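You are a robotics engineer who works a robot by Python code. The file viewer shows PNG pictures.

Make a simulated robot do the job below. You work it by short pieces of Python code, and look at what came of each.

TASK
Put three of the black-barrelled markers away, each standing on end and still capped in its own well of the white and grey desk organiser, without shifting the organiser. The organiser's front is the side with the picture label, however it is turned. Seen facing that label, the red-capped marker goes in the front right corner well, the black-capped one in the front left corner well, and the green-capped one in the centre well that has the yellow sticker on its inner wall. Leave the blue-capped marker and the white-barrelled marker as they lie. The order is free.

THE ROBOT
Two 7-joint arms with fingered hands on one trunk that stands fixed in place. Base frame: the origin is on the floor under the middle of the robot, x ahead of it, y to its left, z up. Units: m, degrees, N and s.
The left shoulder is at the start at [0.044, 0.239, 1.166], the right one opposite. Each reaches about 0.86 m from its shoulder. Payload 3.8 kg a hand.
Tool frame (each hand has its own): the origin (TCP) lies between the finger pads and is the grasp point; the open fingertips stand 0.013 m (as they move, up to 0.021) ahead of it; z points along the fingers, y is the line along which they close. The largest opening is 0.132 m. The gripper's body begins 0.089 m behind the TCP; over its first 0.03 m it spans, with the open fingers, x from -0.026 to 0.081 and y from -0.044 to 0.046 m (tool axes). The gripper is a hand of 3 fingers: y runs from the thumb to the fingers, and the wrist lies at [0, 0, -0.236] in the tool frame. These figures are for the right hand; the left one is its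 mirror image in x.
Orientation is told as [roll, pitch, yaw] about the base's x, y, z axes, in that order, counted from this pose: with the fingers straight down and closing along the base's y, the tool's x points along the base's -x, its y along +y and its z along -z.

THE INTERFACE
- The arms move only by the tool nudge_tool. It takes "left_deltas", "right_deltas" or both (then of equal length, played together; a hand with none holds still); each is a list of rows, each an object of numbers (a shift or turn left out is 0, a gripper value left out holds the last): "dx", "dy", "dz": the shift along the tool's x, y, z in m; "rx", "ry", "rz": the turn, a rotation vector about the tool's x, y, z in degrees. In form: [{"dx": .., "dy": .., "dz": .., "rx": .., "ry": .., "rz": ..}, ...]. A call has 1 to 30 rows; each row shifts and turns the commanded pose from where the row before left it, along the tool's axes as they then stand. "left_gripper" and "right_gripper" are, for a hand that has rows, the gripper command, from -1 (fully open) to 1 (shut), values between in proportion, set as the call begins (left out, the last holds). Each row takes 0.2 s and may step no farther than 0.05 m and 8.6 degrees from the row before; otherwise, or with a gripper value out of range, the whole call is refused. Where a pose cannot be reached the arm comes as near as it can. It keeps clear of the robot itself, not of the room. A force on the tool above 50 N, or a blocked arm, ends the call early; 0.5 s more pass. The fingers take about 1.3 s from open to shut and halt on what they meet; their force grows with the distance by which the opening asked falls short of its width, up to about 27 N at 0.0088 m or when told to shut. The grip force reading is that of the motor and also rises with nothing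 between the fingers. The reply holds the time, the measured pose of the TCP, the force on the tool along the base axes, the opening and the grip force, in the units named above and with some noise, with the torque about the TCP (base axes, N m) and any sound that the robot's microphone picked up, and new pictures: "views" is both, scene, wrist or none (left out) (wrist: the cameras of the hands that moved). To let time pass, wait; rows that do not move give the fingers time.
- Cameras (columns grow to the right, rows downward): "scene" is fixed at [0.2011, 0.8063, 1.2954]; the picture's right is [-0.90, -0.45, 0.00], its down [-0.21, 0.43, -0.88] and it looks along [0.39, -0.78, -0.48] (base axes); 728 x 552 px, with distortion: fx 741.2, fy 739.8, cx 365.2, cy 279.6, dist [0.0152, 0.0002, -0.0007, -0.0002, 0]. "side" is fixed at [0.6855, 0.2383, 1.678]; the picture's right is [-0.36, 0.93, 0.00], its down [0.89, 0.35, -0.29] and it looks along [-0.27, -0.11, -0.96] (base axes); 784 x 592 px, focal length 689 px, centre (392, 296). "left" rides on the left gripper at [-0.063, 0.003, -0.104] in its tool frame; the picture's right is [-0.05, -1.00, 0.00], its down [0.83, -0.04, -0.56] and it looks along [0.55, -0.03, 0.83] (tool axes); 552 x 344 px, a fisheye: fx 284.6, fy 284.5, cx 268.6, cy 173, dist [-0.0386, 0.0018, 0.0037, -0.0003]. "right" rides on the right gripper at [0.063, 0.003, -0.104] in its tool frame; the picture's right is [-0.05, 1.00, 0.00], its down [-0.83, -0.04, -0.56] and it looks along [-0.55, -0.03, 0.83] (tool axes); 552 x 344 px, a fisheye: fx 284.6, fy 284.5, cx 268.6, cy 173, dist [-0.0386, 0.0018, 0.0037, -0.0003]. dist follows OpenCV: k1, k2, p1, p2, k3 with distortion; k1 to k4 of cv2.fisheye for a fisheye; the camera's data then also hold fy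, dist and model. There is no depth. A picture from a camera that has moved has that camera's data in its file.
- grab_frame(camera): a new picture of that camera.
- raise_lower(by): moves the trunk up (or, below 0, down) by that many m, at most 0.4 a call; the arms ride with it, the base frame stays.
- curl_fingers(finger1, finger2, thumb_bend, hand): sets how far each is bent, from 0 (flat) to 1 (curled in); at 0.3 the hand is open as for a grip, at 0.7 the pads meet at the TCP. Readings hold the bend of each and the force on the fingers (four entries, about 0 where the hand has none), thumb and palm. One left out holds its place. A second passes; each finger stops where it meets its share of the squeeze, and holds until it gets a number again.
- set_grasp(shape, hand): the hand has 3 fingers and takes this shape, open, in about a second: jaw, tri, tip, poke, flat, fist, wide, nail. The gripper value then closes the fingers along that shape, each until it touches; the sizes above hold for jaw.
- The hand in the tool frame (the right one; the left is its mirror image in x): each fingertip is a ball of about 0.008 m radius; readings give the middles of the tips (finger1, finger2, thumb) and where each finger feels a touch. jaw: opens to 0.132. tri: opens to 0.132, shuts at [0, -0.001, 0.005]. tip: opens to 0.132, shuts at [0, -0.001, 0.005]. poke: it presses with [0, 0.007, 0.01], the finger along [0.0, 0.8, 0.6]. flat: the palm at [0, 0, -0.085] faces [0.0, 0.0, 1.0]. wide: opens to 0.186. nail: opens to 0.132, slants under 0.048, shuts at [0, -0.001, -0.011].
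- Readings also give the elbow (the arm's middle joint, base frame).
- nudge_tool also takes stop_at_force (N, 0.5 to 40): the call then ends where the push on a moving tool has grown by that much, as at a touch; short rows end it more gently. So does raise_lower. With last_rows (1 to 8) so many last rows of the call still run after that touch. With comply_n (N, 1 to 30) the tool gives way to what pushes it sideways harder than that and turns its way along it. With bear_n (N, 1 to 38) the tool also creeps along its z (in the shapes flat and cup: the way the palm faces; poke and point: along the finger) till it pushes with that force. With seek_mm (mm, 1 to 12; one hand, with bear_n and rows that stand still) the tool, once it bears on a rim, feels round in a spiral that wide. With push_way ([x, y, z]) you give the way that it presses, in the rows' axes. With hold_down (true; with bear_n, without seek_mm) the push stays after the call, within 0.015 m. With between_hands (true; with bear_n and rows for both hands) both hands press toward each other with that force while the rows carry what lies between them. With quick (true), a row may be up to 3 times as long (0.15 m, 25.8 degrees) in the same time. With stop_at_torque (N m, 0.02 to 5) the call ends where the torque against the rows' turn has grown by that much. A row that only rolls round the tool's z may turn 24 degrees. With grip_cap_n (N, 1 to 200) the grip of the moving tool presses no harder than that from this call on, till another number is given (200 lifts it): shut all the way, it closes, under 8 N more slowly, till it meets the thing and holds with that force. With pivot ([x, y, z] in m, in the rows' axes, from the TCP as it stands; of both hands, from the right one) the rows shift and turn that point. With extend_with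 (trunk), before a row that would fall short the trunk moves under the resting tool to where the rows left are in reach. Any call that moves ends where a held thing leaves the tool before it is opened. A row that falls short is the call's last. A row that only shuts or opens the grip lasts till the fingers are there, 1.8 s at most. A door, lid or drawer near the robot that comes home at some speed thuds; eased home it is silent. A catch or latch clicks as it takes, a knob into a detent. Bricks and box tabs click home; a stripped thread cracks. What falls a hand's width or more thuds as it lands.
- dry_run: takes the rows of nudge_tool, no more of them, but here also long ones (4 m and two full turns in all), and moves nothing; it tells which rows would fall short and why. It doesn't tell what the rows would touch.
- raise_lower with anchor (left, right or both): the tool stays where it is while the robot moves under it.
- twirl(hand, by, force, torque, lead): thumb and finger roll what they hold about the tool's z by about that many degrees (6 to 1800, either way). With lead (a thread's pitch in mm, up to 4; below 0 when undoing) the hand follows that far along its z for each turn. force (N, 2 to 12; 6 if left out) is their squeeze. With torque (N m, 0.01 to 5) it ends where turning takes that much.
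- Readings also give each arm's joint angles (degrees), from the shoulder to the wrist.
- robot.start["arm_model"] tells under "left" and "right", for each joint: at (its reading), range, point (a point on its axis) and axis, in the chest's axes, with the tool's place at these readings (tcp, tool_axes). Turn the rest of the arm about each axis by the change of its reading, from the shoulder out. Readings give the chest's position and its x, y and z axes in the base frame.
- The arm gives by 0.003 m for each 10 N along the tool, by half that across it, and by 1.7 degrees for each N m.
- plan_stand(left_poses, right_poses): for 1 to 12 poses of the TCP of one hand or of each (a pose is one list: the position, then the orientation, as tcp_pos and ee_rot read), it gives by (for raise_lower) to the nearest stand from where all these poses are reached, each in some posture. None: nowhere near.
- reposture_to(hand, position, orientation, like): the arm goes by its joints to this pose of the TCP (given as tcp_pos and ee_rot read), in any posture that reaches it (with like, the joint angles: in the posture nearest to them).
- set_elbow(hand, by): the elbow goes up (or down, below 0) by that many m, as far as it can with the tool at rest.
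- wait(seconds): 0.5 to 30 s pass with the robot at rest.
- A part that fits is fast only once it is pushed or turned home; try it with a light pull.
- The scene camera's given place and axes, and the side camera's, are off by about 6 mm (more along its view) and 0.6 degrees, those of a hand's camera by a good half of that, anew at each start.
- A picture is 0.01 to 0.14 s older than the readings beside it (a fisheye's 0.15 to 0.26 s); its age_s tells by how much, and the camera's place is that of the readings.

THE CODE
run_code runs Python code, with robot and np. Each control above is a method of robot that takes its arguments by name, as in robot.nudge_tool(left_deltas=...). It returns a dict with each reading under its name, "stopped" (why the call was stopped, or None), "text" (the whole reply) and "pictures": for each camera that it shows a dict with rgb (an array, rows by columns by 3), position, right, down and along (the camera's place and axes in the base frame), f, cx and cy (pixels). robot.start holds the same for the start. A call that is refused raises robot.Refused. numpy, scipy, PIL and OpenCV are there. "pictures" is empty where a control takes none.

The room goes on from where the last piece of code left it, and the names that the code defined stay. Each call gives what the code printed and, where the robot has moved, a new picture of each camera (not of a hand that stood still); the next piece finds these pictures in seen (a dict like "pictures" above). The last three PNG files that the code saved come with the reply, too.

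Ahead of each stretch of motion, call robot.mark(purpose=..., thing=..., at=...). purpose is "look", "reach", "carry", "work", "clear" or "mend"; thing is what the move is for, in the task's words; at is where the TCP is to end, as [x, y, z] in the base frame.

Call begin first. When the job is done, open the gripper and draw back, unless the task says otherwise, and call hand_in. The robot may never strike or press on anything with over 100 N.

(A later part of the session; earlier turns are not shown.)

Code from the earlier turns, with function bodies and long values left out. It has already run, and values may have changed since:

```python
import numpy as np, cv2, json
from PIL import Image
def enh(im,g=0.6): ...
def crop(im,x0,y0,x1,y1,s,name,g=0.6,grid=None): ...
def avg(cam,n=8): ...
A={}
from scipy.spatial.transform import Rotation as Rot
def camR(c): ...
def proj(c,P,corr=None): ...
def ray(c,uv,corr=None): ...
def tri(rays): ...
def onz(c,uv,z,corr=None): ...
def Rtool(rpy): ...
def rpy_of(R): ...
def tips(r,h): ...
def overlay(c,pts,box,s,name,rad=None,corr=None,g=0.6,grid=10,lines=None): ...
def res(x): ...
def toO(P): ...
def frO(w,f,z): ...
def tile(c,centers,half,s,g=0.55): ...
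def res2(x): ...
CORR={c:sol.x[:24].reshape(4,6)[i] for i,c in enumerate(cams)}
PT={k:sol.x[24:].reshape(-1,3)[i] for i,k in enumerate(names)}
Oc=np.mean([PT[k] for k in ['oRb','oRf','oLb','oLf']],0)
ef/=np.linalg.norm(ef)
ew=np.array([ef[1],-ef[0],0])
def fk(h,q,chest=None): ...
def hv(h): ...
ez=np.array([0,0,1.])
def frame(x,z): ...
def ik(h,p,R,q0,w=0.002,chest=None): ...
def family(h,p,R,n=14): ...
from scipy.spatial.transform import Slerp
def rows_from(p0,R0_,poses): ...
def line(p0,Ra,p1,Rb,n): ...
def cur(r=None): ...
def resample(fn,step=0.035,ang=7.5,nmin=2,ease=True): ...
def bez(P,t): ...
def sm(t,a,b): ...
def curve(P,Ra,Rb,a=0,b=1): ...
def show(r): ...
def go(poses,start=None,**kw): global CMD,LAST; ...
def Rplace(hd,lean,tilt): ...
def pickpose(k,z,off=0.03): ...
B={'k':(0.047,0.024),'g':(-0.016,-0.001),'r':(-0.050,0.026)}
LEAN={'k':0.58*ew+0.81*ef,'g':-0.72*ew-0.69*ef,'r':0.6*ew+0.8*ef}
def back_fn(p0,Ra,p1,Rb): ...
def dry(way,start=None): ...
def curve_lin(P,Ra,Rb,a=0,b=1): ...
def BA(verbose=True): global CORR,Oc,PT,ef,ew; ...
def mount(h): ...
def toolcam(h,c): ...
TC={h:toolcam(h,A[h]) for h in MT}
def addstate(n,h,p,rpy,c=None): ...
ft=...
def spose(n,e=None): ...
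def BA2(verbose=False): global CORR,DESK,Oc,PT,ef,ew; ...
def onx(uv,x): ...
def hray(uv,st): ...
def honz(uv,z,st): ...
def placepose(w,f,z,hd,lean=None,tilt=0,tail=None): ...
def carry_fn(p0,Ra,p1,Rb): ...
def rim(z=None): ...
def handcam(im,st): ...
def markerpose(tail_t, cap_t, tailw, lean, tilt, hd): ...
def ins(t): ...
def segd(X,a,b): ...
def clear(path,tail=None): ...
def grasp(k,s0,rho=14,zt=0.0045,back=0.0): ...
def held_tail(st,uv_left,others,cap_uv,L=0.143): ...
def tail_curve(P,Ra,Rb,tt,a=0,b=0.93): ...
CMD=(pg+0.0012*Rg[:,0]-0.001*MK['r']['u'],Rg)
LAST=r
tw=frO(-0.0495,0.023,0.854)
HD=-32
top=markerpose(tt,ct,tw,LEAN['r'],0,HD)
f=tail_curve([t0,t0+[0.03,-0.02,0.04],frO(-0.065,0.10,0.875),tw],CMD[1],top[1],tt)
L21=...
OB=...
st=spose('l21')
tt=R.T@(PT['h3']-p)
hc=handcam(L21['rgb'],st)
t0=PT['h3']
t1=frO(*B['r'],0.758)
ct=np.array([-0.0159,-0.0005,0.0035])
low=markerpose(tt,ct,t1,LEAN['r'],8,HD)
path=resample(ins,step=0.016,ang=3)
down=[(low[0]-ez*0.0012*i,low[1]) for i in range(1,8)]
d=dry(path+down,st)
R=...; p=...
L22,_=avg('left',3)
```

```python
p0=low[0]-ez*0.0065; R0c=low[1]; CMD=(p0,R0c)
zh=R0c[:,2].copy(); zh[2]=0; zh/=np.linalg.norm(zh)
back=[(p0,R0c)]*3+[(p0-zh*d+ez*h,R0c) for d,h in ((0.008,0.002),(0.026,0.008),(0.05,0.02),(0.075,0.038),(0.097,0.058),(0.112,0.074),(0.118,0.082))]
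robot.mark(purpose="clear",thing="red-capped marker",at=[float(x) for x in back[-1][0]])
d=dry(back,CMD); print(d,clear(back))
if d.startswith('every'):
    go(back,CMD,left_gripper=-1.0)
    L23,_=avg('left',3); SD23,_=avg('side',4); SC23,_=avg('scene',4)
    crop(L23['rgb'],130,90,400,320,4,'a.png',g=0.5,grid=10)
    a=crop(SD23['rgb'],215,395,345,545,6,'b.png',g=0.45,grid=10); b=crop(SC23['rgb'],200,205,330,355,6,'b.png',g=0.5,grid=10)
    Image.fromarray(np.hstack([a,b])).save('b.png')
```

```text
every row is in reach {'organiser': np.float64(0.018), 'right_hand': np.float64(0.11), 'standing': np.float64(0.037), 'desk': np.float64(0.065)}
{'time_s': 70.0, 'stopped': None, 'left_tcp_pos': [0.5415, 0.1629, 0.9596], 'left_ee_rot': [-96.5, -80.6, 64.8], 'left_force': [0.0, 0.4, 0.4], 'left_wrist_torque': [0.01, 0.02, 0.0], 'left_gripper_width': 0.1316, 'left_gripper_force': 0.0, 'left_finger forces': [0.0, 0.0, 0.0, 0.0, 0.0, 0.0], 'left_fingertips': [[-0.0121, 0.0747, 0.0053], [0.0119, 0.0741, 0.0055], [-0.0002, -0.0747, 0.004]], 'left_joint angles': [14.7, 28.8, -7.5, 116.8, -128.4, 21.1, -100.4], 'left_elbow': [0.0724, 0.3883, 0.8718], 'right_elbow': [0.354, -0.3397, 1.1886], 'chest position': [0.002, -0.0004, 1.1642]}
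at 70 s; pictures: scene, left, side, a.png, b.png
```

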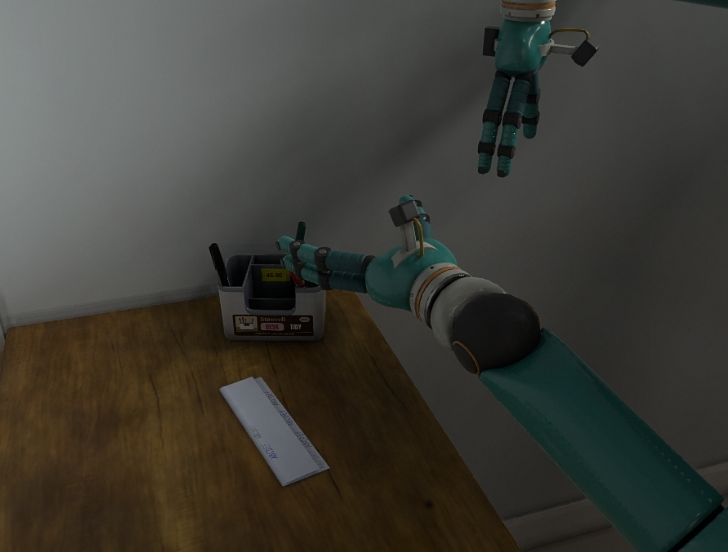

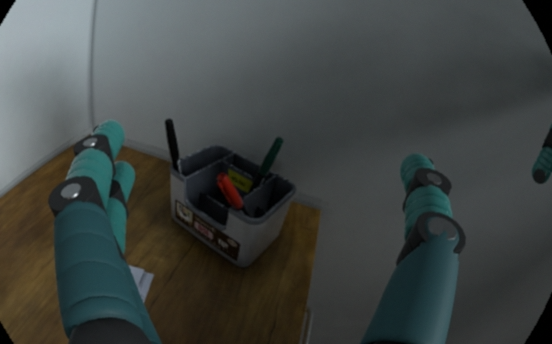

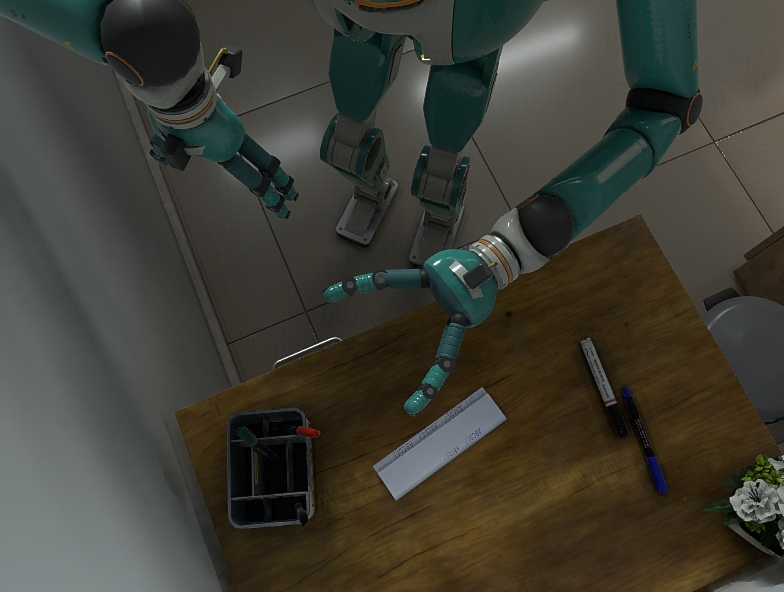

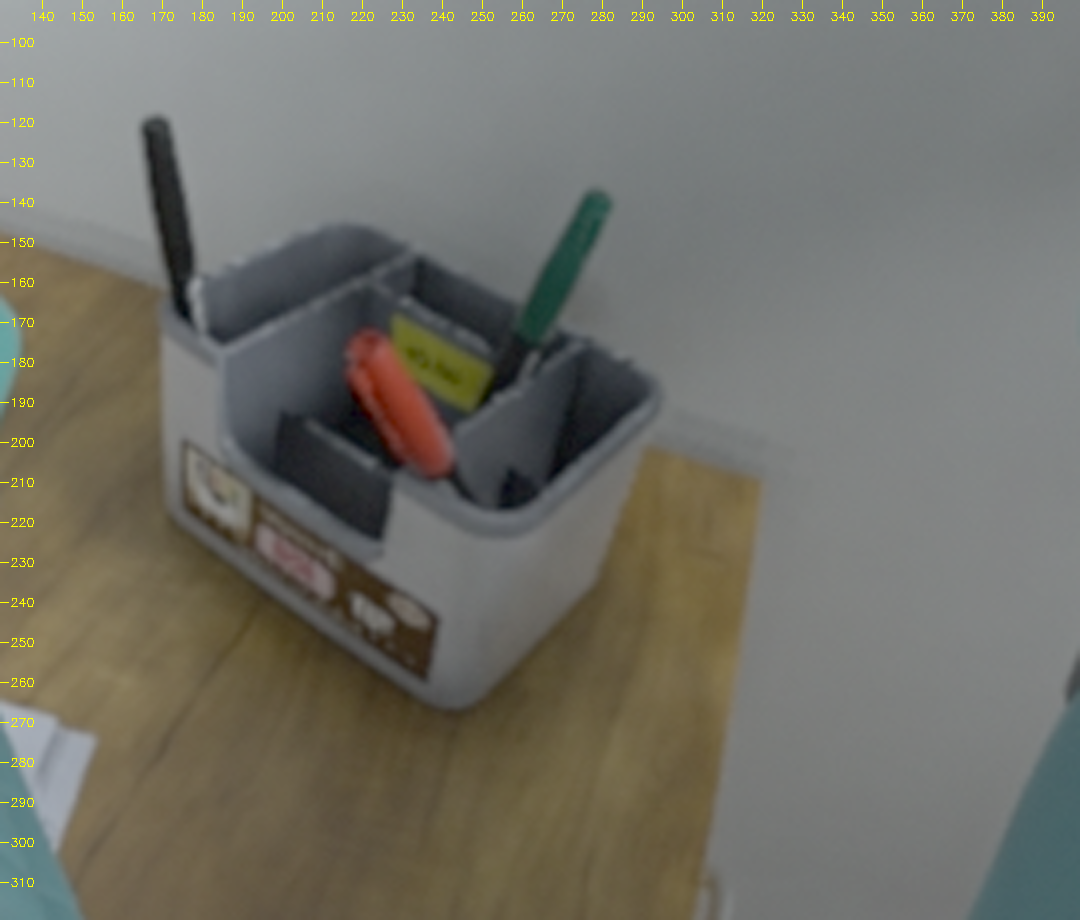

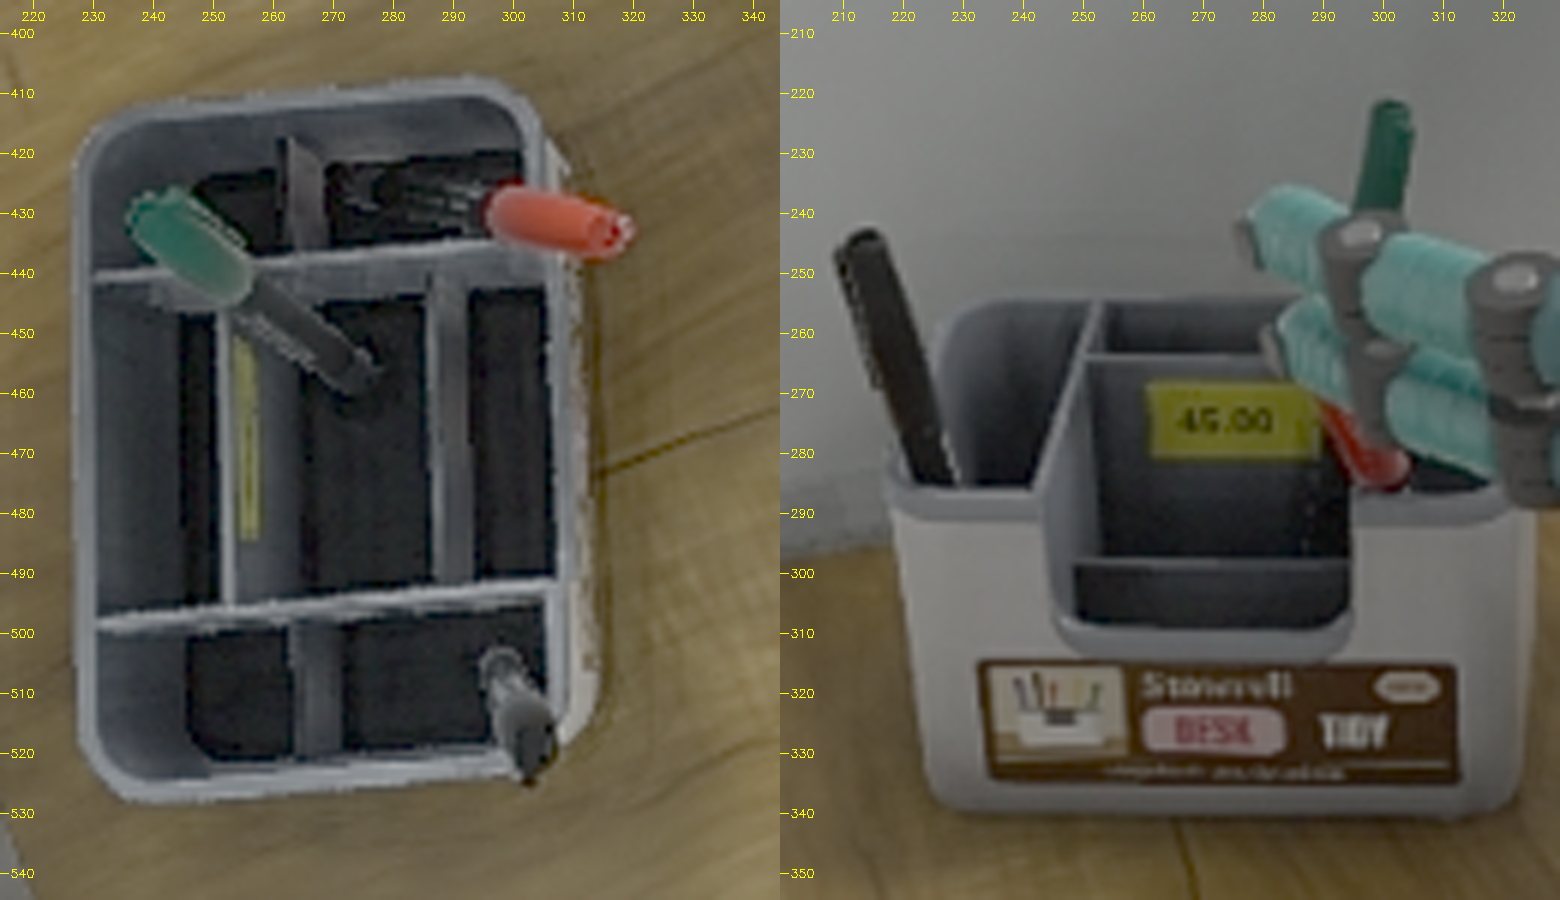

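```python
RC23,_=avg('right',4)
addstate('l23','left',LAST['left_tcp_pos'],LAST['left_ee_rot'],L23)
PT['tk']=frO(0.066,0.047,0.893); PT['tg']=frO(-0.038,-0.023,0.893); PT['tr']=frO(-0.03,0.065,0.876)
for k,uv in dict(oLb=(232,151),oLm=(220.5,159.3),oLf=(185,175.8),oRb=(274.5,175),tk=(168.3,120),tg=(278.7,138.5),tr=(222,174.5)).items(): OB.append(('left','l23','pt',k,uv))
OB+=[('side',None,'pt','tr',(316,433)),('side',None,'pt','tg',(240,431)),('side',None,'pt','tk',(303,519.5)),('scene',None,'pt','tk',(213.5,243.5)),('scene',None,'pt','tg',(301,222))]
BA2()
for k,uv in [('tk',(297.5,505.5)),('tg',(274.5,456.5)),('tr',(273,425.5))]:
    b=onz(A['side'],uv,0.754,CORR['side']); v=PT[k]-b
    print(k,'top',toO(PT[k]).round(4),'tail',toO(b).round(4),'len',np.linalg.norm(v).round(4),'tilt',np.degrees(np.arccos(v[2]/np.linalg.norm(v))).round(1))
crop(RC23['rgb'],320,180,440,310,7,'a.png',g=0.5,grid=10)
dif=np.abs(SD23['rgb']-A['side']['rgb']).mean(2)
Image.fromarray(cv2.resize((dif[330:580,160:700]*6).clip(0,255).astype(np.uint8),None,fx=2,fy=2)).save('b.png')
```

```text
l0 true-read [ 0.3  0.5 -1. ] [0.1  0.24 0.02] cam-read [ 1.6  1.2 -1.8]
r0 true-read [-0.5 -0.6 -0.7] [-0.02 -0.07  0.1 ] cam-read [-0.7  0.1 -1.3]
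l1 true-read [-0.2  0.5  0.3] [-0. -0. -0.] cam-read [ 0.2 -0.3 -0.7]
l3 true-read [ 0.2 -0.4 -0.8] [-0.09  0.12 -0.03] cam-read [ 2.4 -0.   1. ]
l4 true-read [0.9 0.4 0.4] [-0.01 -0.04 -0.02] cam-read [ 0.9 -0.3  0.1]
l8 true-read [ 1.1 -0.4  0.6] [-0.06 -0.05 -0.  ] cam-read [1.2 0.4 0.8]
l10 true-read [ 0.6 -0.4  0.4] [-0.03 -0.03 -0.07] cam-read [ 1.3 -1.3  0.1]
l14 true-read [ 0.  -0.1  0.3] [ 0.   -0.01 -0.03] cam-read [ 0.4 -0.1  0.1]
l17 true-read [-0.4 -0.2 -1. ] [-0.    0.01  0.02] cam-read [-0.4 -1.5 -1.8]
l21 true-read [1.9 1.  0.8] [ 0.04 -0.09  0.07] cam-read [1.8 0.1 2. ]
l23 true-read [-0.3 -0.3 -0.2] [-0.04  0.14 -0.11] cam-read [0.1 0.1 1.4]
side [-0.3 -4.3 -8.3] [0.22 0.08 0.18]
scene [-0.2 -3.7  8.8] [0.11 0.14 0.23]
right [-0.6  2.4  2.1] [ 0.32 -0.06 -0.1 ]
left [ 1.7 -3.1 -1.3] [-0.02  0.1  -0.32]
Oc [0.6995 0.0818 0.8329] desk 0.7504
k [0.4031 0.1458 0.756 ] [0.5046 0.2452 0.7555] 0.1421 44.4
r [0.3522 0.2128 0.7562] [0.4528 0.314  0.7555] 0.1427 45.2
g [0.5285 0.0366 0.7557] [0.6303 0.1375 0.7553] 0.1433 44.7
tk top [0.0639 0.0476 0.8942] tail [0.0479 0.0237 0.754 ] len 0.1431 tilt 11.6
tg top [-0.0376 -0.0198  0.8936] tail [-0.0165 -0.004   0.754 ] len 0.1421 tilt 10.7
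tr top [-0.0301  0.0645  0.8797] tail [-0.0572 -0.0047  0.754 ] len 0.146 tilt 30.6
at 70 s; pictures: a.png, b.png
```

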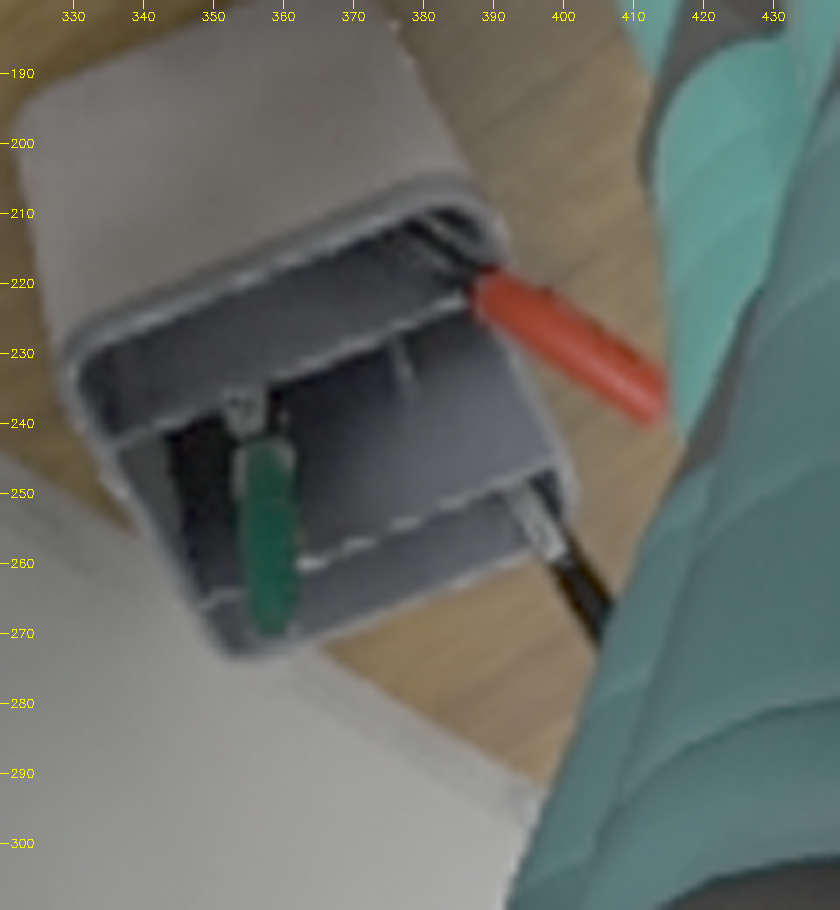

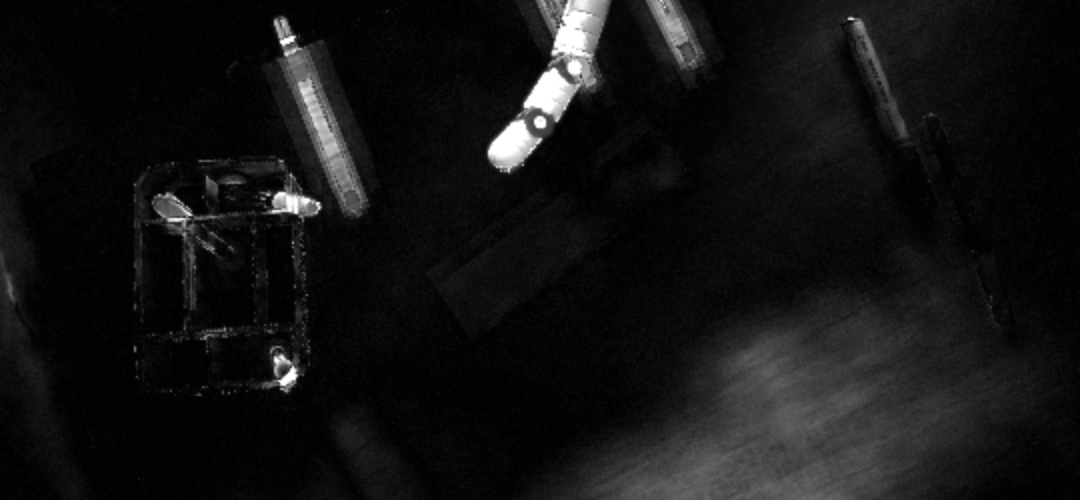

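```python
STAND=[(frO(0.0479,0.0237,0.754),PT['tk']),(frO(-0.0165,-0.004,0.754),PT['tg'])]
tr_tail=frO(-0.0572,-0.0047,0.754); ax=(PT['tr']-tr_tail)/np.linalg.norm(PT['tr']-tr_tail)
rimp=tr_tail+ax*(Oc[2]-0.754)/ax[2]; print('rim point now',toO(rimp).round(4))
def regrasp(hd,back=0.0,s0=0.019):
    a=tr_tail+0.005*ef+0.002*ew; b=rimp-0.002*ef-0.001*ew; u=(b-a)/np.linalg.norm(b-a)
    R=frame(-u,hv(hd)); m=a+u*(0.143-s0); return m-(0.004+back)*R[:,2],R
for hd in [-25,-20,-15,-10,-5,0]:
    pg,Rg=regrasp(hd); pp,_=regrasp(hd,0.03)
    p0,Ra=CMD; fn=curve_lin([p0,p0+[0.01,-0.01,-0.04],pp-0.03*Rg[:,2]+[0,0,0.01],pp],Ra,Rg,0,0.9)
    path=resample(fn,step=0.025,ang=6)+[(pg,Rg)]
    fin=markerpose(np.array([0.124,0,0.004]),np.array([-0.019,0,0.004]),frO(-0.05,0.027,0.754),LEAN['r'],9,hd)
    print(hd,Rg[:,2].round(2),len(path),dry(path+line(pg,Rg,*fin,4)+[(fin[0]-0.05*fin[1][:,2],fin[1])],CMD),{k:float(v) for k,v in clear(path).items()})
```

```text
rim point now [-0.0402  0.0387  0.8329]
-25 [ 0.92 -0.33  0.2 ] 8 every row is in reach {'organiser': 0.007, 'right_hand': 0.11, 'standing': 0.042, 'desk': 0.01}
-20 [ 0.95 -0.26  0.17] 8 every row is in reach {'organiser': 0.008, 'right_hand': 0.11, 'standing': 0.04, 'desk': 0.019}
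-15 [ 0.97 -0.19  0.14] 8 every row is in reach {'organiser': 0.009, 'right_hand': 0.109, 'standing': 0.038, 'desk': 0.028}
-10 [ 0.99 -0.12  0.1 ] 9 row 14 (row 14: the arm would meet the robot's body; short by 0.049 m and 0.0 degrees {'organiser': 0.01, 'right_hand': 0.107, 'standing': 0.037, 'desk': 0.037}
-5 [ 1.   -0.05  0.07] 9 row 6, 7, 14 (row 6: the arm would meet the robot's body; short by 0.016 m and 5.0 degrees {'organiser': 0.01, 'right_hand': 0.105, 'standing': 0.035, 'desk': 0.046}
0 [1.   0.02 0.03] 10 row 6, 7, 8, 15 (row 6: the arm would meet the robot's body; short by 0.017 m and 5.0 degrees {'organiser': 0.011, 'right_hand': 0.103, 'standing': 0.034, 'desk': 0.054}
at 70 s; pictures: scene, side
```

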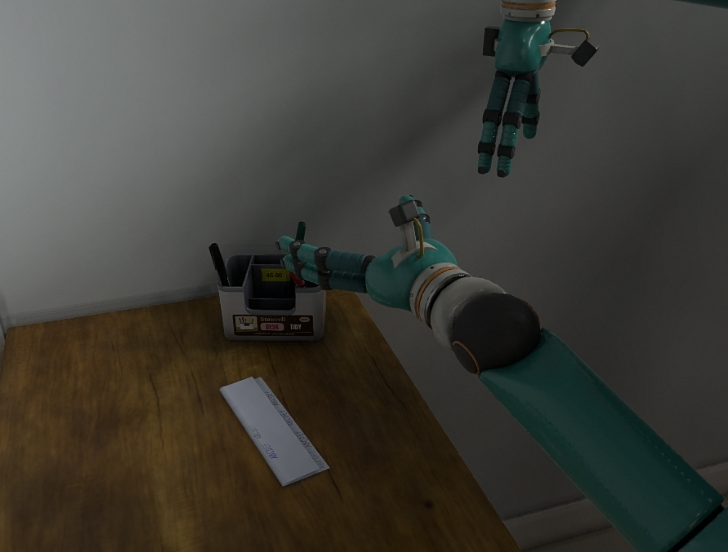

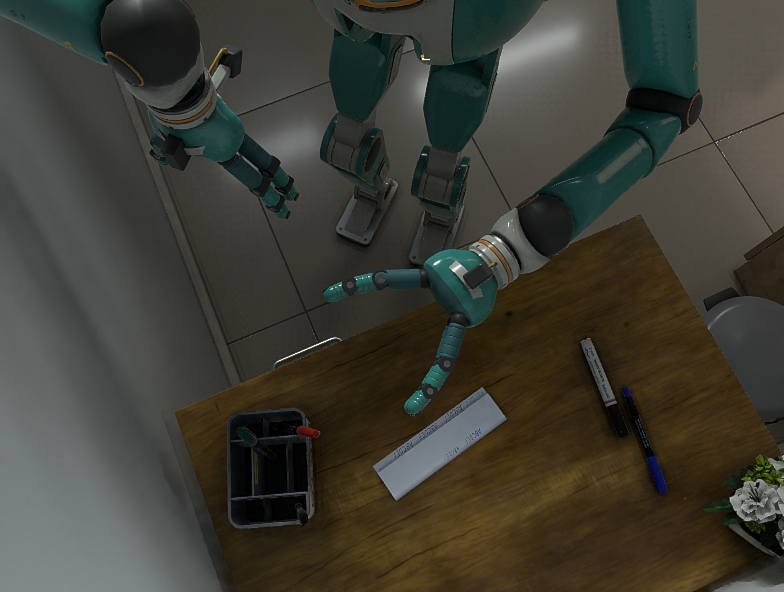

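```python
HD=-15
pg,Rg=regrasp(HD); pp,_=regrasp(HD,0.028)
p0,Ra=CMD; fn=curve_lin([p0,p0+[0.01,-0.01,-0.04],pp-0.03*Rg[:,2]+[0,0,0.012],pp],Ra,Rg,0,0.9)
path=resample(fn,step=0.022,ang=6); d=dry(path+[(pg,Rg)],CMD); print(len(path),d,clear(path))
if d.startswith('every'):
    robot.mark(purpose="mend",thing="red-capped marker",at=[float(x) for x in pg])
    go(path,CMD,left_gripper=0.62); print(CMD[0])
    L24,_=avg('left',4); SD24,_=avg('side',3); SC24,_=avg('scene',3)
    crop(L24['rgb'],150,70,420,330,4,'a.png',g=0.5,grid=10)
    a=crop(SD24['rgb'],240,370,370,480,6,'b.png',g=0.45,grid=10); b=crop(SC24['rgb'],240,230,370,340,6,'b.png',g=0.5,grid=10)
    Image.fromarray(np.hstack([a,b])).save('b.png')
```

```text
8 every row is in reach {'organiser': np.float64(0.023), 'right_hand': np.float64(0.109), 'standing': np.float64(0.062), 'desk': np.float64(0.028)}
{'time_s': 72.1, 'stopped': None, 'left_tcp_pos': [0.6137, 0.1176, 0.8627], 'left_ee_rot': [-108.7, -63.6, 95.9], 'left_force': [-0.4, 0.1, 0.6], 'left_wrist_torque': [-0.02, 0.02, -0.05], 'left_gripper_width': 0.0312, 'left_gripper_force': 4.7, 'left_finger forces': [0.0, 0.0, 0.1, 0.0, 0.1, 0.1], 'left_fingertips': [[-0.0116, 0.0202, 0.0054], [0.0114, 0.0197, 0.0048], [0.0003, -0.0256, 0.0039]], 'left_joint angles': [20.6, 1.6, -9.0, 87.0, -137.6, -6.3, -105.4], 'left_elbow': [0.0968, 0.2387, 0.842], 'right_elbow': [0.354, -0.3397, 1.1886], 'chest position': [0.0021, -0.0004, 1.1642]}
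[0.61391816 0.11877642 0.86073595]
at 72 s; pictures: scene, left, side, a.png, b.png
```

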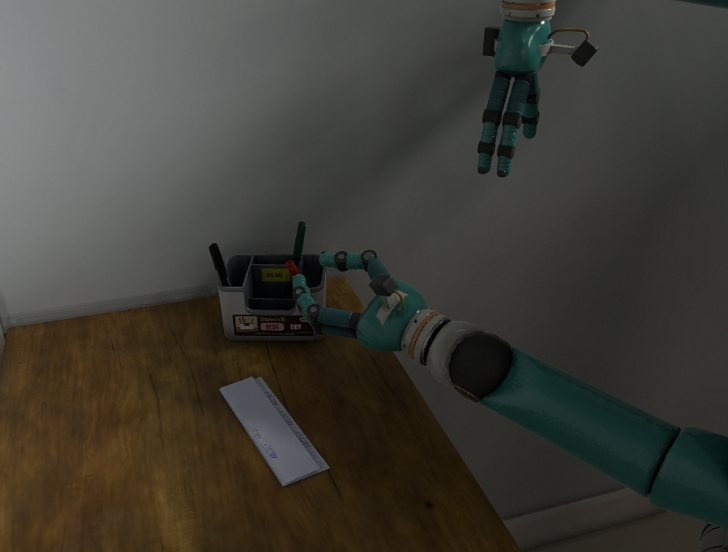

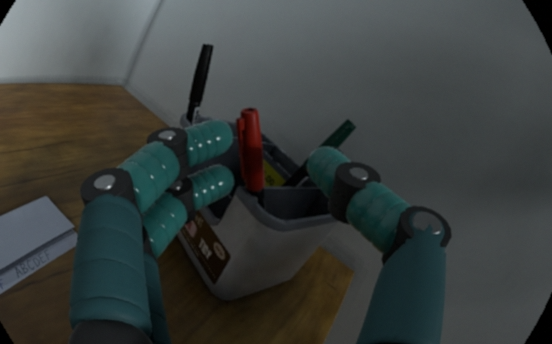

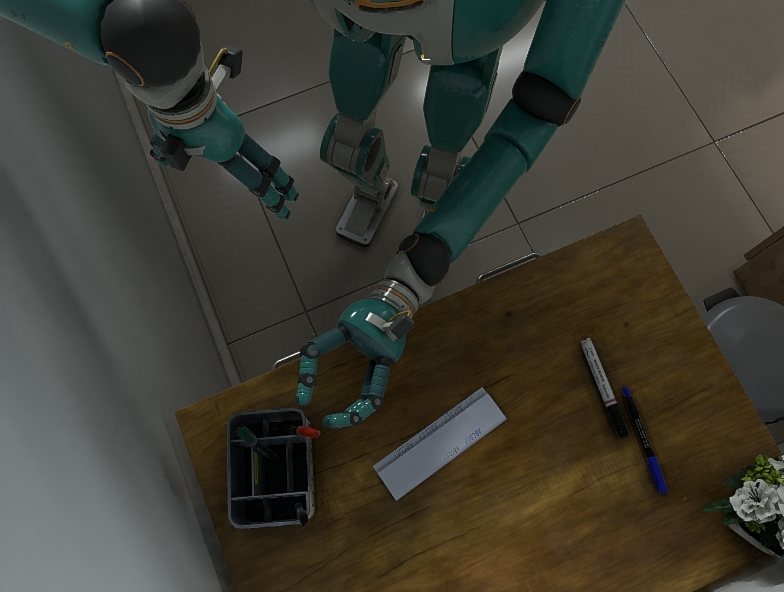

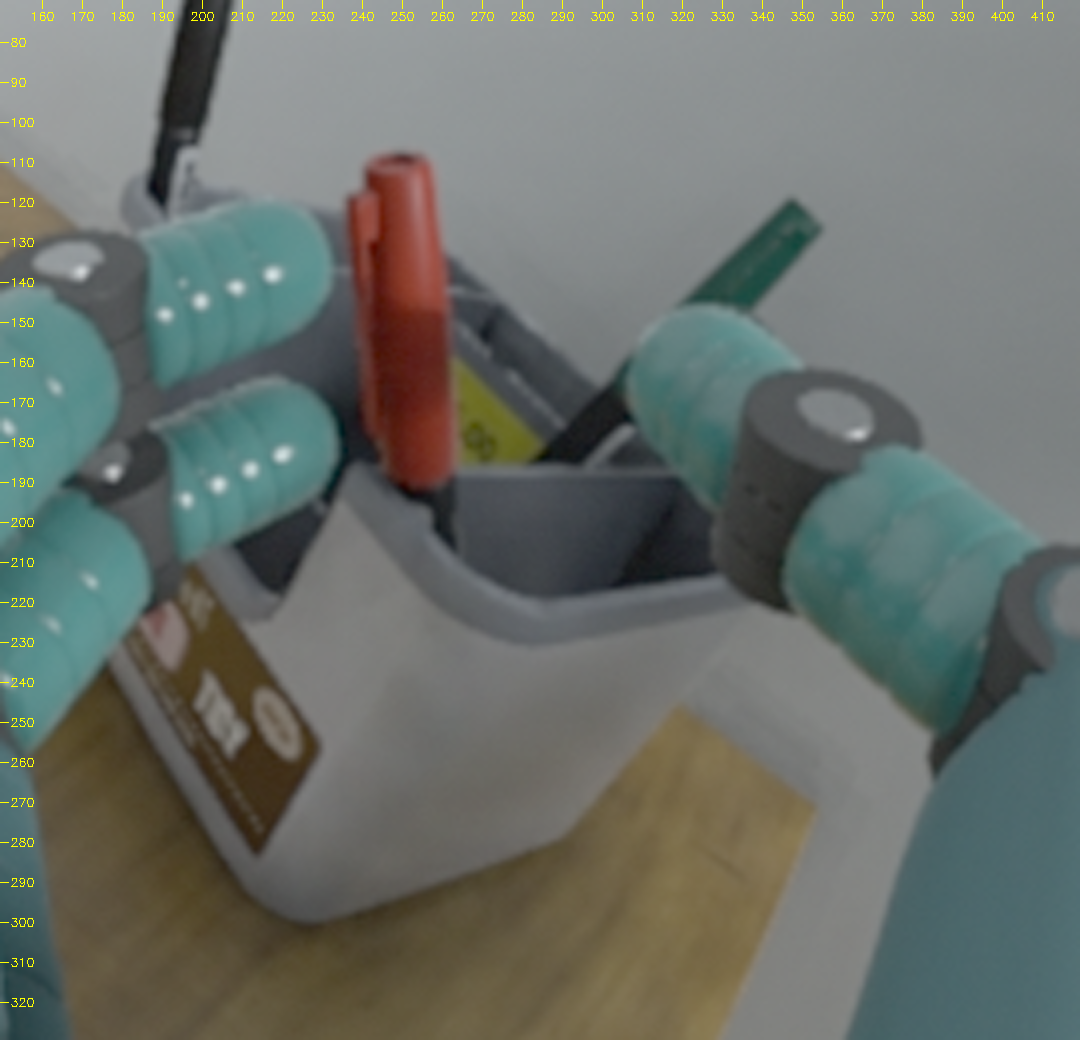

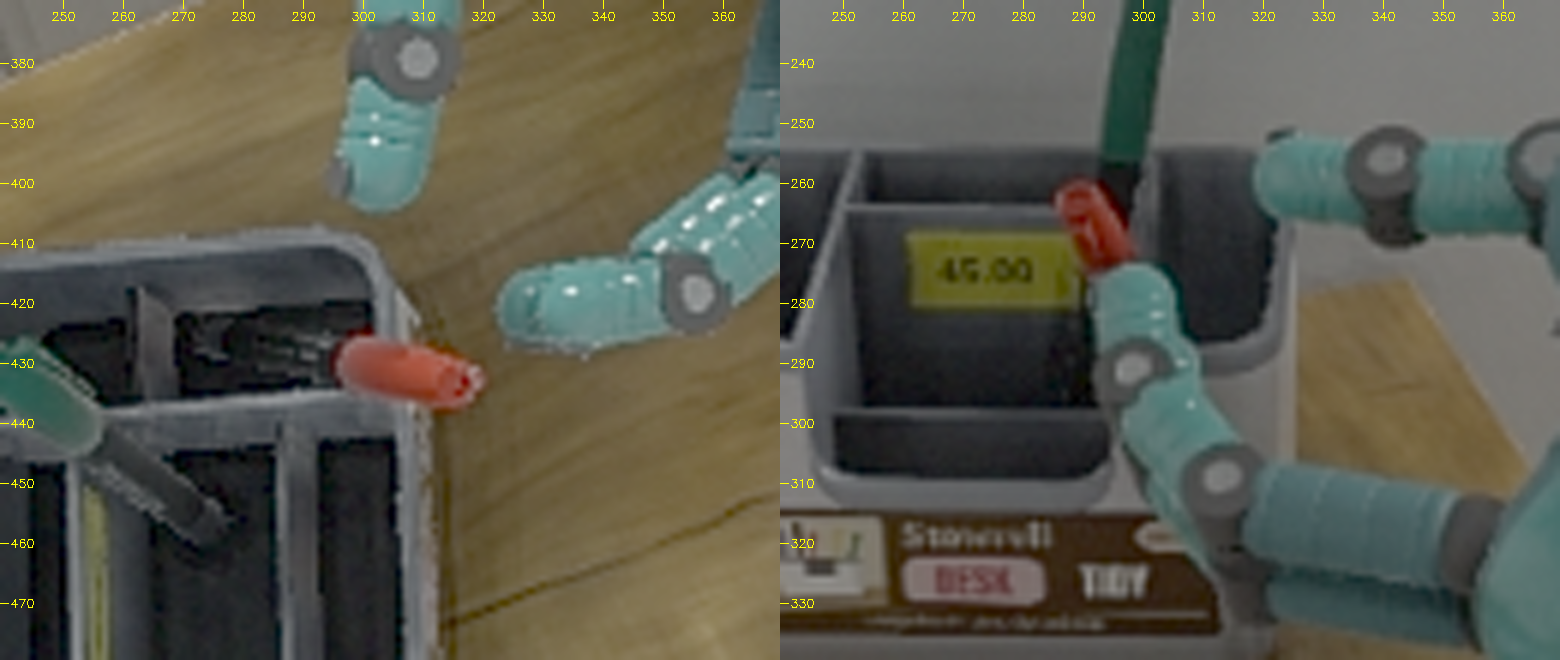

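```python
addstate('l24','left',LAST['left_tcp_pos'],LAST['left_ee_rot'],L24); ft['l24']=np.array(LAST['left_fingertips'])
PT['trj']=PT['tr']-0.048*ax
for k,uv in dict(tr=(249.3,109.3),tg=(351.5,122.8),trj=(254.3,187.5)).items(): OB.append(('left','l24','pt',k,uv))
OB+=[('scene',None,'pt','tr',(289.3,262.3)),('side',None,'pt','trj',(299,430.3)),('right','r0','pt','trj',(388.3,221))]
OB+=[('side',None,'tool',('l24',ft['l24'][2]),(303,397.7)),('side',None,'tool',('l24',ft['l24'][0]),(329.5,421)),('scene',None,'tool',('l24',ft['l24'][2]),(325.3,259)),('scene',None,'tool',('l24',ft['l24'][0]),(298.7,279.7))]
BA2()
st=spose('l24'); p,R=st; print('true-cmd',(p-CMD[0]).round(4))
for k,P in [('top',PT['tr']),('joint',PT['trj']),('tail',tr_tail)]: print(k,toO(P).round(4),'tool',(R.T@(P-p)).round(4))
print(np.linalg.norm(PT['tr']-tr_tail))
hc=handcam(L24['rgb'],st)
overlay(hc,[PT['tr'],PT['trj'],tr_tail],(180,90,350,300),5,'a.png',corr=CORR['left'],g=0.45,lines=rim()+[[PT['tr'],tr_tail]])
```

```text
l0 true-read [ 0.4  0.5 -0.9] [0.1  0.25 0.02] cam-read [ 1.6  1.2 -1.8]
r0 true-read [-0.4 -0.7 -0.8] [-0.02 -0.07  0.09] cam-read [-0.7  0.1 -1.3]
l1 true-read [-0.2  0.5  0.2] [ 0.   -0.   -0.01] cam-read [ 0.2 -0.3 -0.7]
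l3 true-read [ 0.2 -0.4 -0.9] [-0.08  0.12 -0.03] cam-read [ 2.4 -0.   1. ]
l4 true-read [0.9 0.4 0.3] [-0.01 -0.03 -0.02] cam-read [ 0.9 -0.3  0.1]
l8 true-read [ 1.1 -0.3  0.6] [-0.05 -0.05 -0.  ] cam-read [1.2 0.4 0.8]
l10 true-read [ 0.7 -0.4  0.3] [-0.03 -0.02 -0.08] cam-read [ 1.3 -1.3  0.1]
l14 true-read [ 0.  -0.   0.3] [ 0.   -0.   -0.03] cam-read [ 0.4 -0.1  0.1]
l17 true-read [-0.5 -0.2 -1. ] [-0.    0.01  0.02] cam-read [-0.4 -1.5 -1.8]
l21 true-read [1.8 1.  0.7] [ 0.04 -0.08  0.06] cam-read [1.8 0.1 2. ]
l23 true-read [-0.6 -0.3 -0.6] [-0.04  0.12 -0.1 ] cam-read [0.1 0.1 1.4]
l24 true-read [1.  0.1 1. ] [-0.03  0.    0.02] cam-read [1.8 1.4 0.7]
side [-0.4 -4.  -8.9] [0.2  0.08 0.18]
scene [-0.4 -4.1  8.3] [0.14 0.13 0.23]
right [-0.5  2.4  2.1] [ 0.3  -0.06 -0.11]
left [ 1.8 -3.1 -1.3] [-0.03  0.11 -0.31]
Oc [0.6998 0.0817 0.8325] desk 0.7501
k [0.4031 0.1459 0.7558] [0.5047 0.2452 0.7552] 0.1421 44.4
r [0.3522 0.2129 0.756 ] [0.4529 0.3141 0.7552] 0.1428 45.1
g [0.5286 0.0366 0.7555] [0.6305 0.1375 0.755 ] 0.1434 44.7
true-cmd [ 0.0008 -0.001   0.003 ]
top [-0.0299  0.0643  0.8783] tool [-0.0154  0.0083  0.0296]
joint [-0.0384  0.0399  0.8357] tool [0.0341 0.0045 0.0313]
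tail [-0.0574 -0.0045  0.754 ] tool [ 0.1288 -0.0028  0.0311]
0.14467232141251268
at 72 s; pictures: a.png
```

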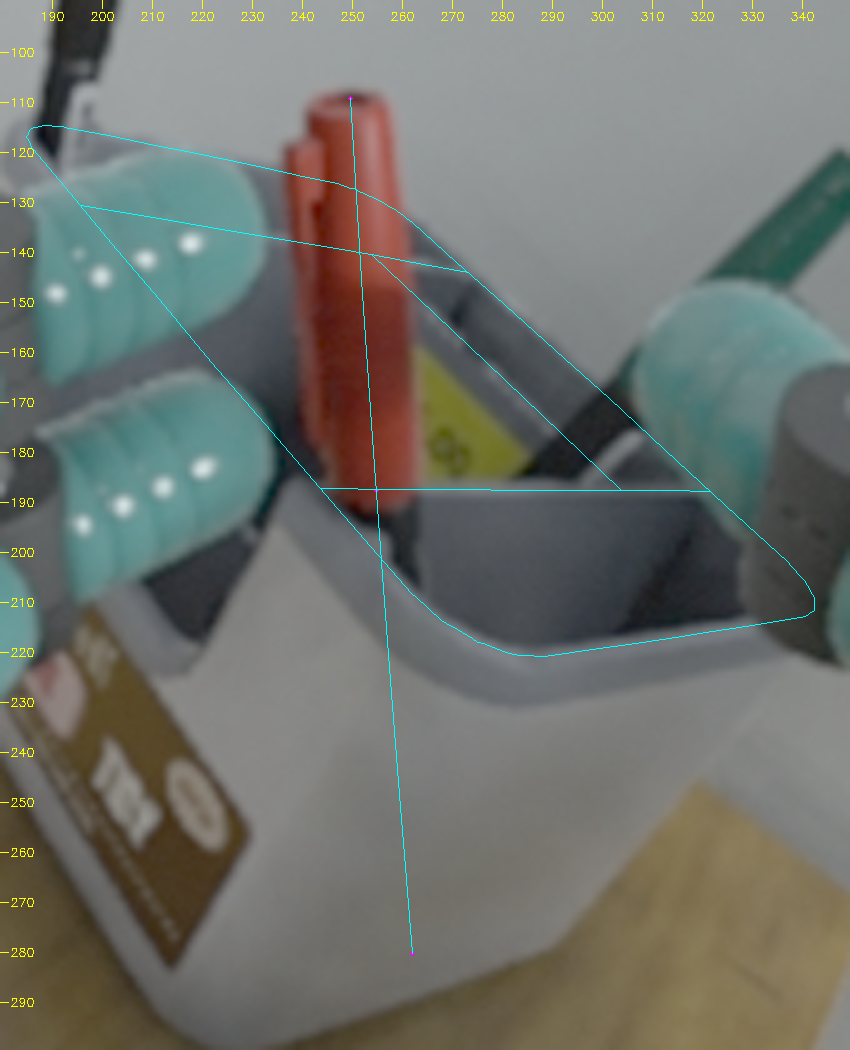

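```python
topw=PT['tr']; u=(topw-tr_tail)/np.linalg.norm(topw-tr_tail)
Rm=frame(-u,st[1][:,2]); Rg=Rm@Rot.from_euler('z',2.5,degrees=True).as_matrix()
m=topw-0.018*u; pg=m-Rg@np.array([0,0.0045,0.0035])
print('in tool',[(Rg.T@(P-pg)).round(4) for P in (topw,rimp,tr_tail)],'shift',(st[1].T@(pg-st[0])).round(4))
sl=Slerp([0,1],Rot.from_matrix([st[1],Rg]))
path=[(pg-Rg[:,2]*b,sl(t).as_matrix()) for b,t in ((0.023,0.6),(0.016,1),(0.008,1),(0.003,1),(0,1))]
d=dry(path,st); print(d,clear(path))
if d.startswith('every'):
    r=go(path,st,left_gripper=0.49,stop_at_force=2.5)
    L25,_=avg('left',4); SD25,_=avg('side',3)
    c=dict(TC['left']); c['rgb']=L25['rgb']
    overlay(c,[Rg.T@(P-pg) for P in (topw,PT['trj'])]+[np.array(t) for t in r['left_fingertips']],(170,100,380,300),4,'a.png',corr=CORR['left'],g=0.5)
    crop(SD25['rgb'],260,390,370,470,8,'b.png',g=0.45,grid=10)
```

```text
in tool [array([-0.018 ,  0.0053,  0.0035]), array([0.035 , 0.0026, 0.0033]), array([ 0.1266, -0.001 ,  0.0035])] shift [0.0024 0.0024 0.0263]
every row is in reach {'organiser': np.float64(0.009), 'right_hand': np.float64(0.145), 'standing': np.float64(0.039), 'desk': np.float64(0.026)}
{'time_s': 73.8, 'stopped': None, 'left_tcp_pos': [0.6398, 0.1146, 0.864], 'left_ee_rot': [-108.6, -61.6, 95.6], 'left_force': [-0.7, -0.8, -0.8], 'left_wrist_torque': [0.0, 0.01, -0.01], 'left_gripper_width': 0.0334, 'left_gripper_force': 0.0, 'left_finger forces': [0.1, 0.0, 0.1, 0.0, 0.0, 0.0], 'left_fingertips': [[-0.0118, 0.0248, 0.0048], [0.0121, 0.0244, 0.0055], [0.0003, -0.0256, 0.0039]], 'left_joint angles': [25.7, 3.1, -9.9, 80.8, -135.8, -9.2, -102.8], 'left_elbow': [0.1242, 0.2406, 0.8477], 'right_elbow': [0.354, -0.3397, 1.1886], 'chest position': [0.002, -0.0004, 1.1642]}
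at 74 s; pictures: scene, left, side, a.png, b.png
```

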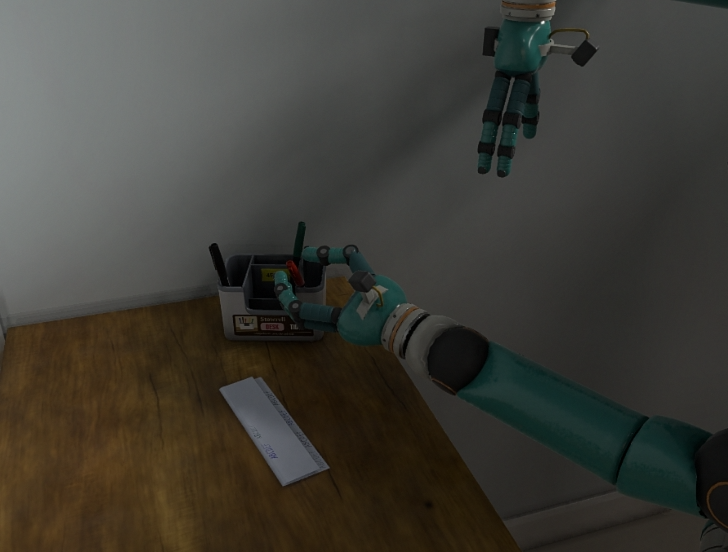

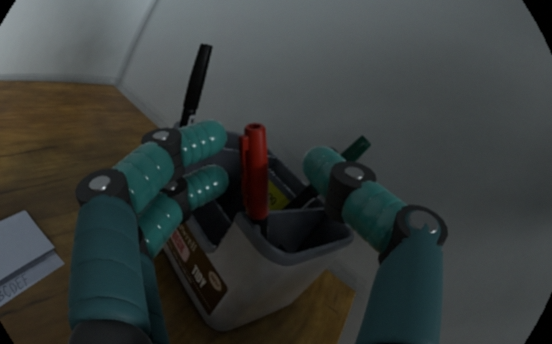

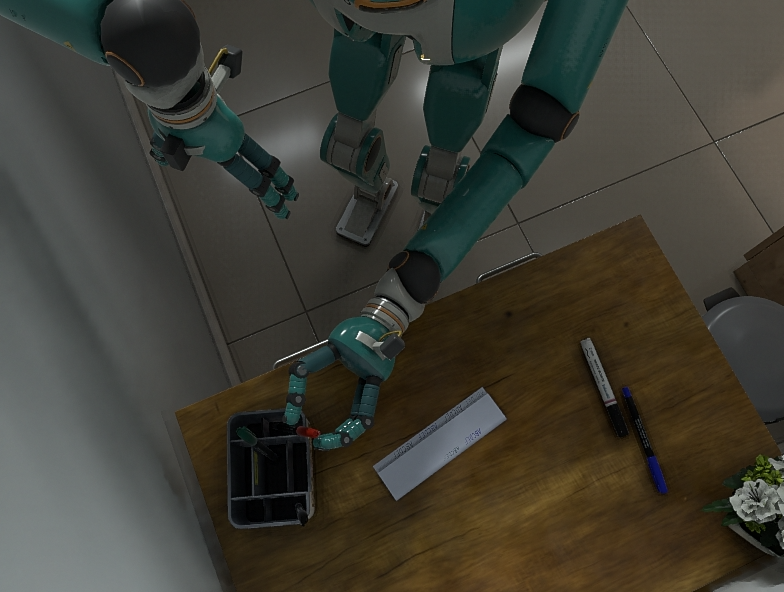

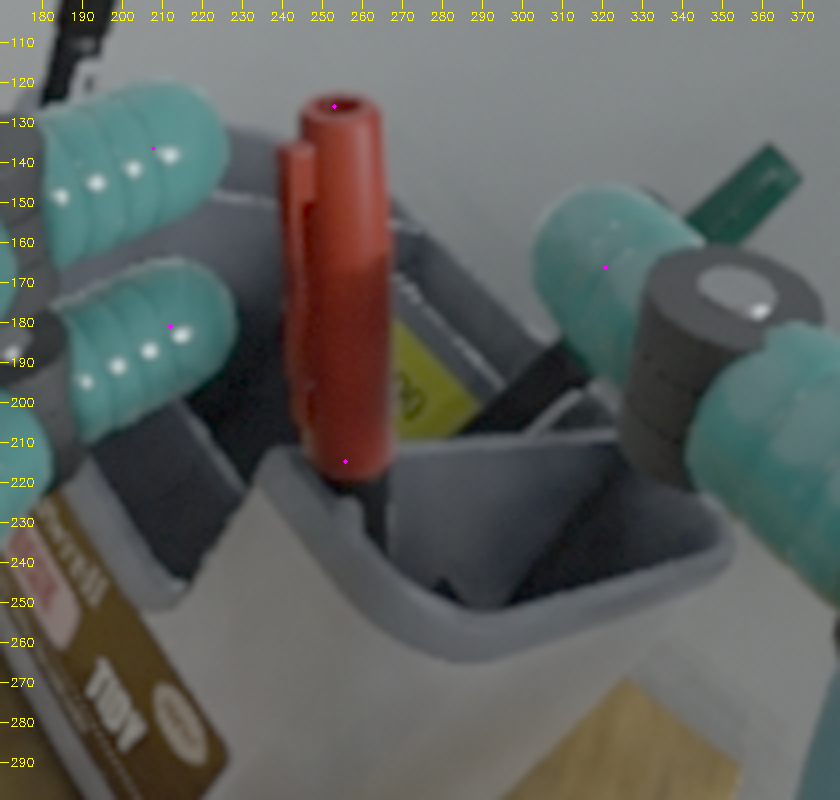

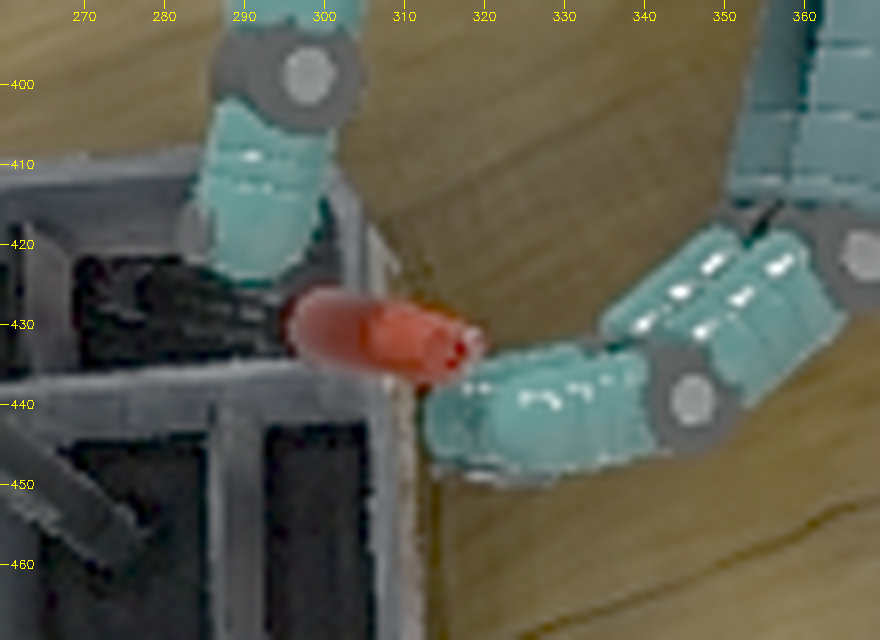

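```python
r=robot.nudge_tool(left_deltas=[dict(dz=0.0)]*5,left_gripper=1.0,grip_cap_n=9); LAST=r; show(r); print(r.get('left_touch'),r.get('left_mean force'))
L26,_=avg('left',4); SD26,_=avg('side',4); SC26,_=avg('scene',3); RC26,_=avg('right',3)
crop(L26['rgb'],170,100,380,300,4,'a.png',g=0.5,grid=10)
a=crop(SD26['rgb'],215,395,345,545,6,'b.png',g=0.4,grid=10); b=crop(SC26['rgb'],200,205,330,355,6,'b.png',g=0.5,grid=10)
Image.fromarray(np.hstack([a,b])).save('b.png')
def orgshift(im):
    out=[]
    for (x0,y0,x1,y1) in [(222,445,262,532),(222,402,258,422),(262,515,294,532)]:
        a=cv2.cvtColor(A['side']['rgb'].astype(np.float32),cv2.COLOR_RGB2GRAY); b=cv2.cvtColor(im.astype(np.float32),cv2.COLOR_RGB2GRAY)
        W=np.eye(2,3,dtype=np.float32)
        try: _,W=cv2.findTransformECC(a[y0:y1,x0:x1],b[y0:y1,x0:x1],W,cv2.MOTION_TRANSLATION); out.append((W[:,2]*1.25).round(2).tolist())
        except Exception as e: out.append(None)
    return out
print('organiser shift mm: before',orgshift(SD23['rgb']),'now',orgshift(SD26['rgb']))
```

```text
{'time_s': 75.8, 'stopped': None, 'left_tcp_pos': [0.6398, 0.1147, 0.8638], 'left_ee_rot': [-108.5, -61.7, 95.6], 'left_force': [-0.2, -0.1, -0.1], 'left_wrist_torque': [0.01, -0.03, 0.02], 'left_gripper_width': 0.0066, 'left_gripper_force': 9.2, 'left_finger forces': [3.5, 4.9, 0.0, 0.0, 8.4, 0.0], 'left_fingertips': [[-0.0119, 0.0112, 0.005], [0.0123, 0.0112, 0.0045], [-0.0002, -0.0105, 0.0039]], 'left_joint angles': [25.7, 3.1, -9.9, 80.8, -135.8, -9.2, -102.8], 'left_elbow': [0.1242, 0.2406, 0.8477], 'right_elbow': [0.354, -0.3397, 1.1886], 'chest position': [0.0021, -0.0004, 1.1642]}
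[[-0.0104, 0.0064, 0.0018], [0.0113, 0.0054, 0.003], [0.0005, -0.0037, 0.0033]] [-0.08, -0.1, 0.08]
organiser shift mm: before [[-0.17000000178813934, 0.019999999552965164], [-0.5299999713897705, 0.12999999523162842], [-0.3199999928474426, 0.05999999865889549]] now [[-0.11999999731779099, -0.0], [-0.41999998688697815, 0.09000000357627869], [-0.3499999940395355, 0.029999999329447746]]
at 76 s; pictures: scene, left, side, a.png, b.png
```

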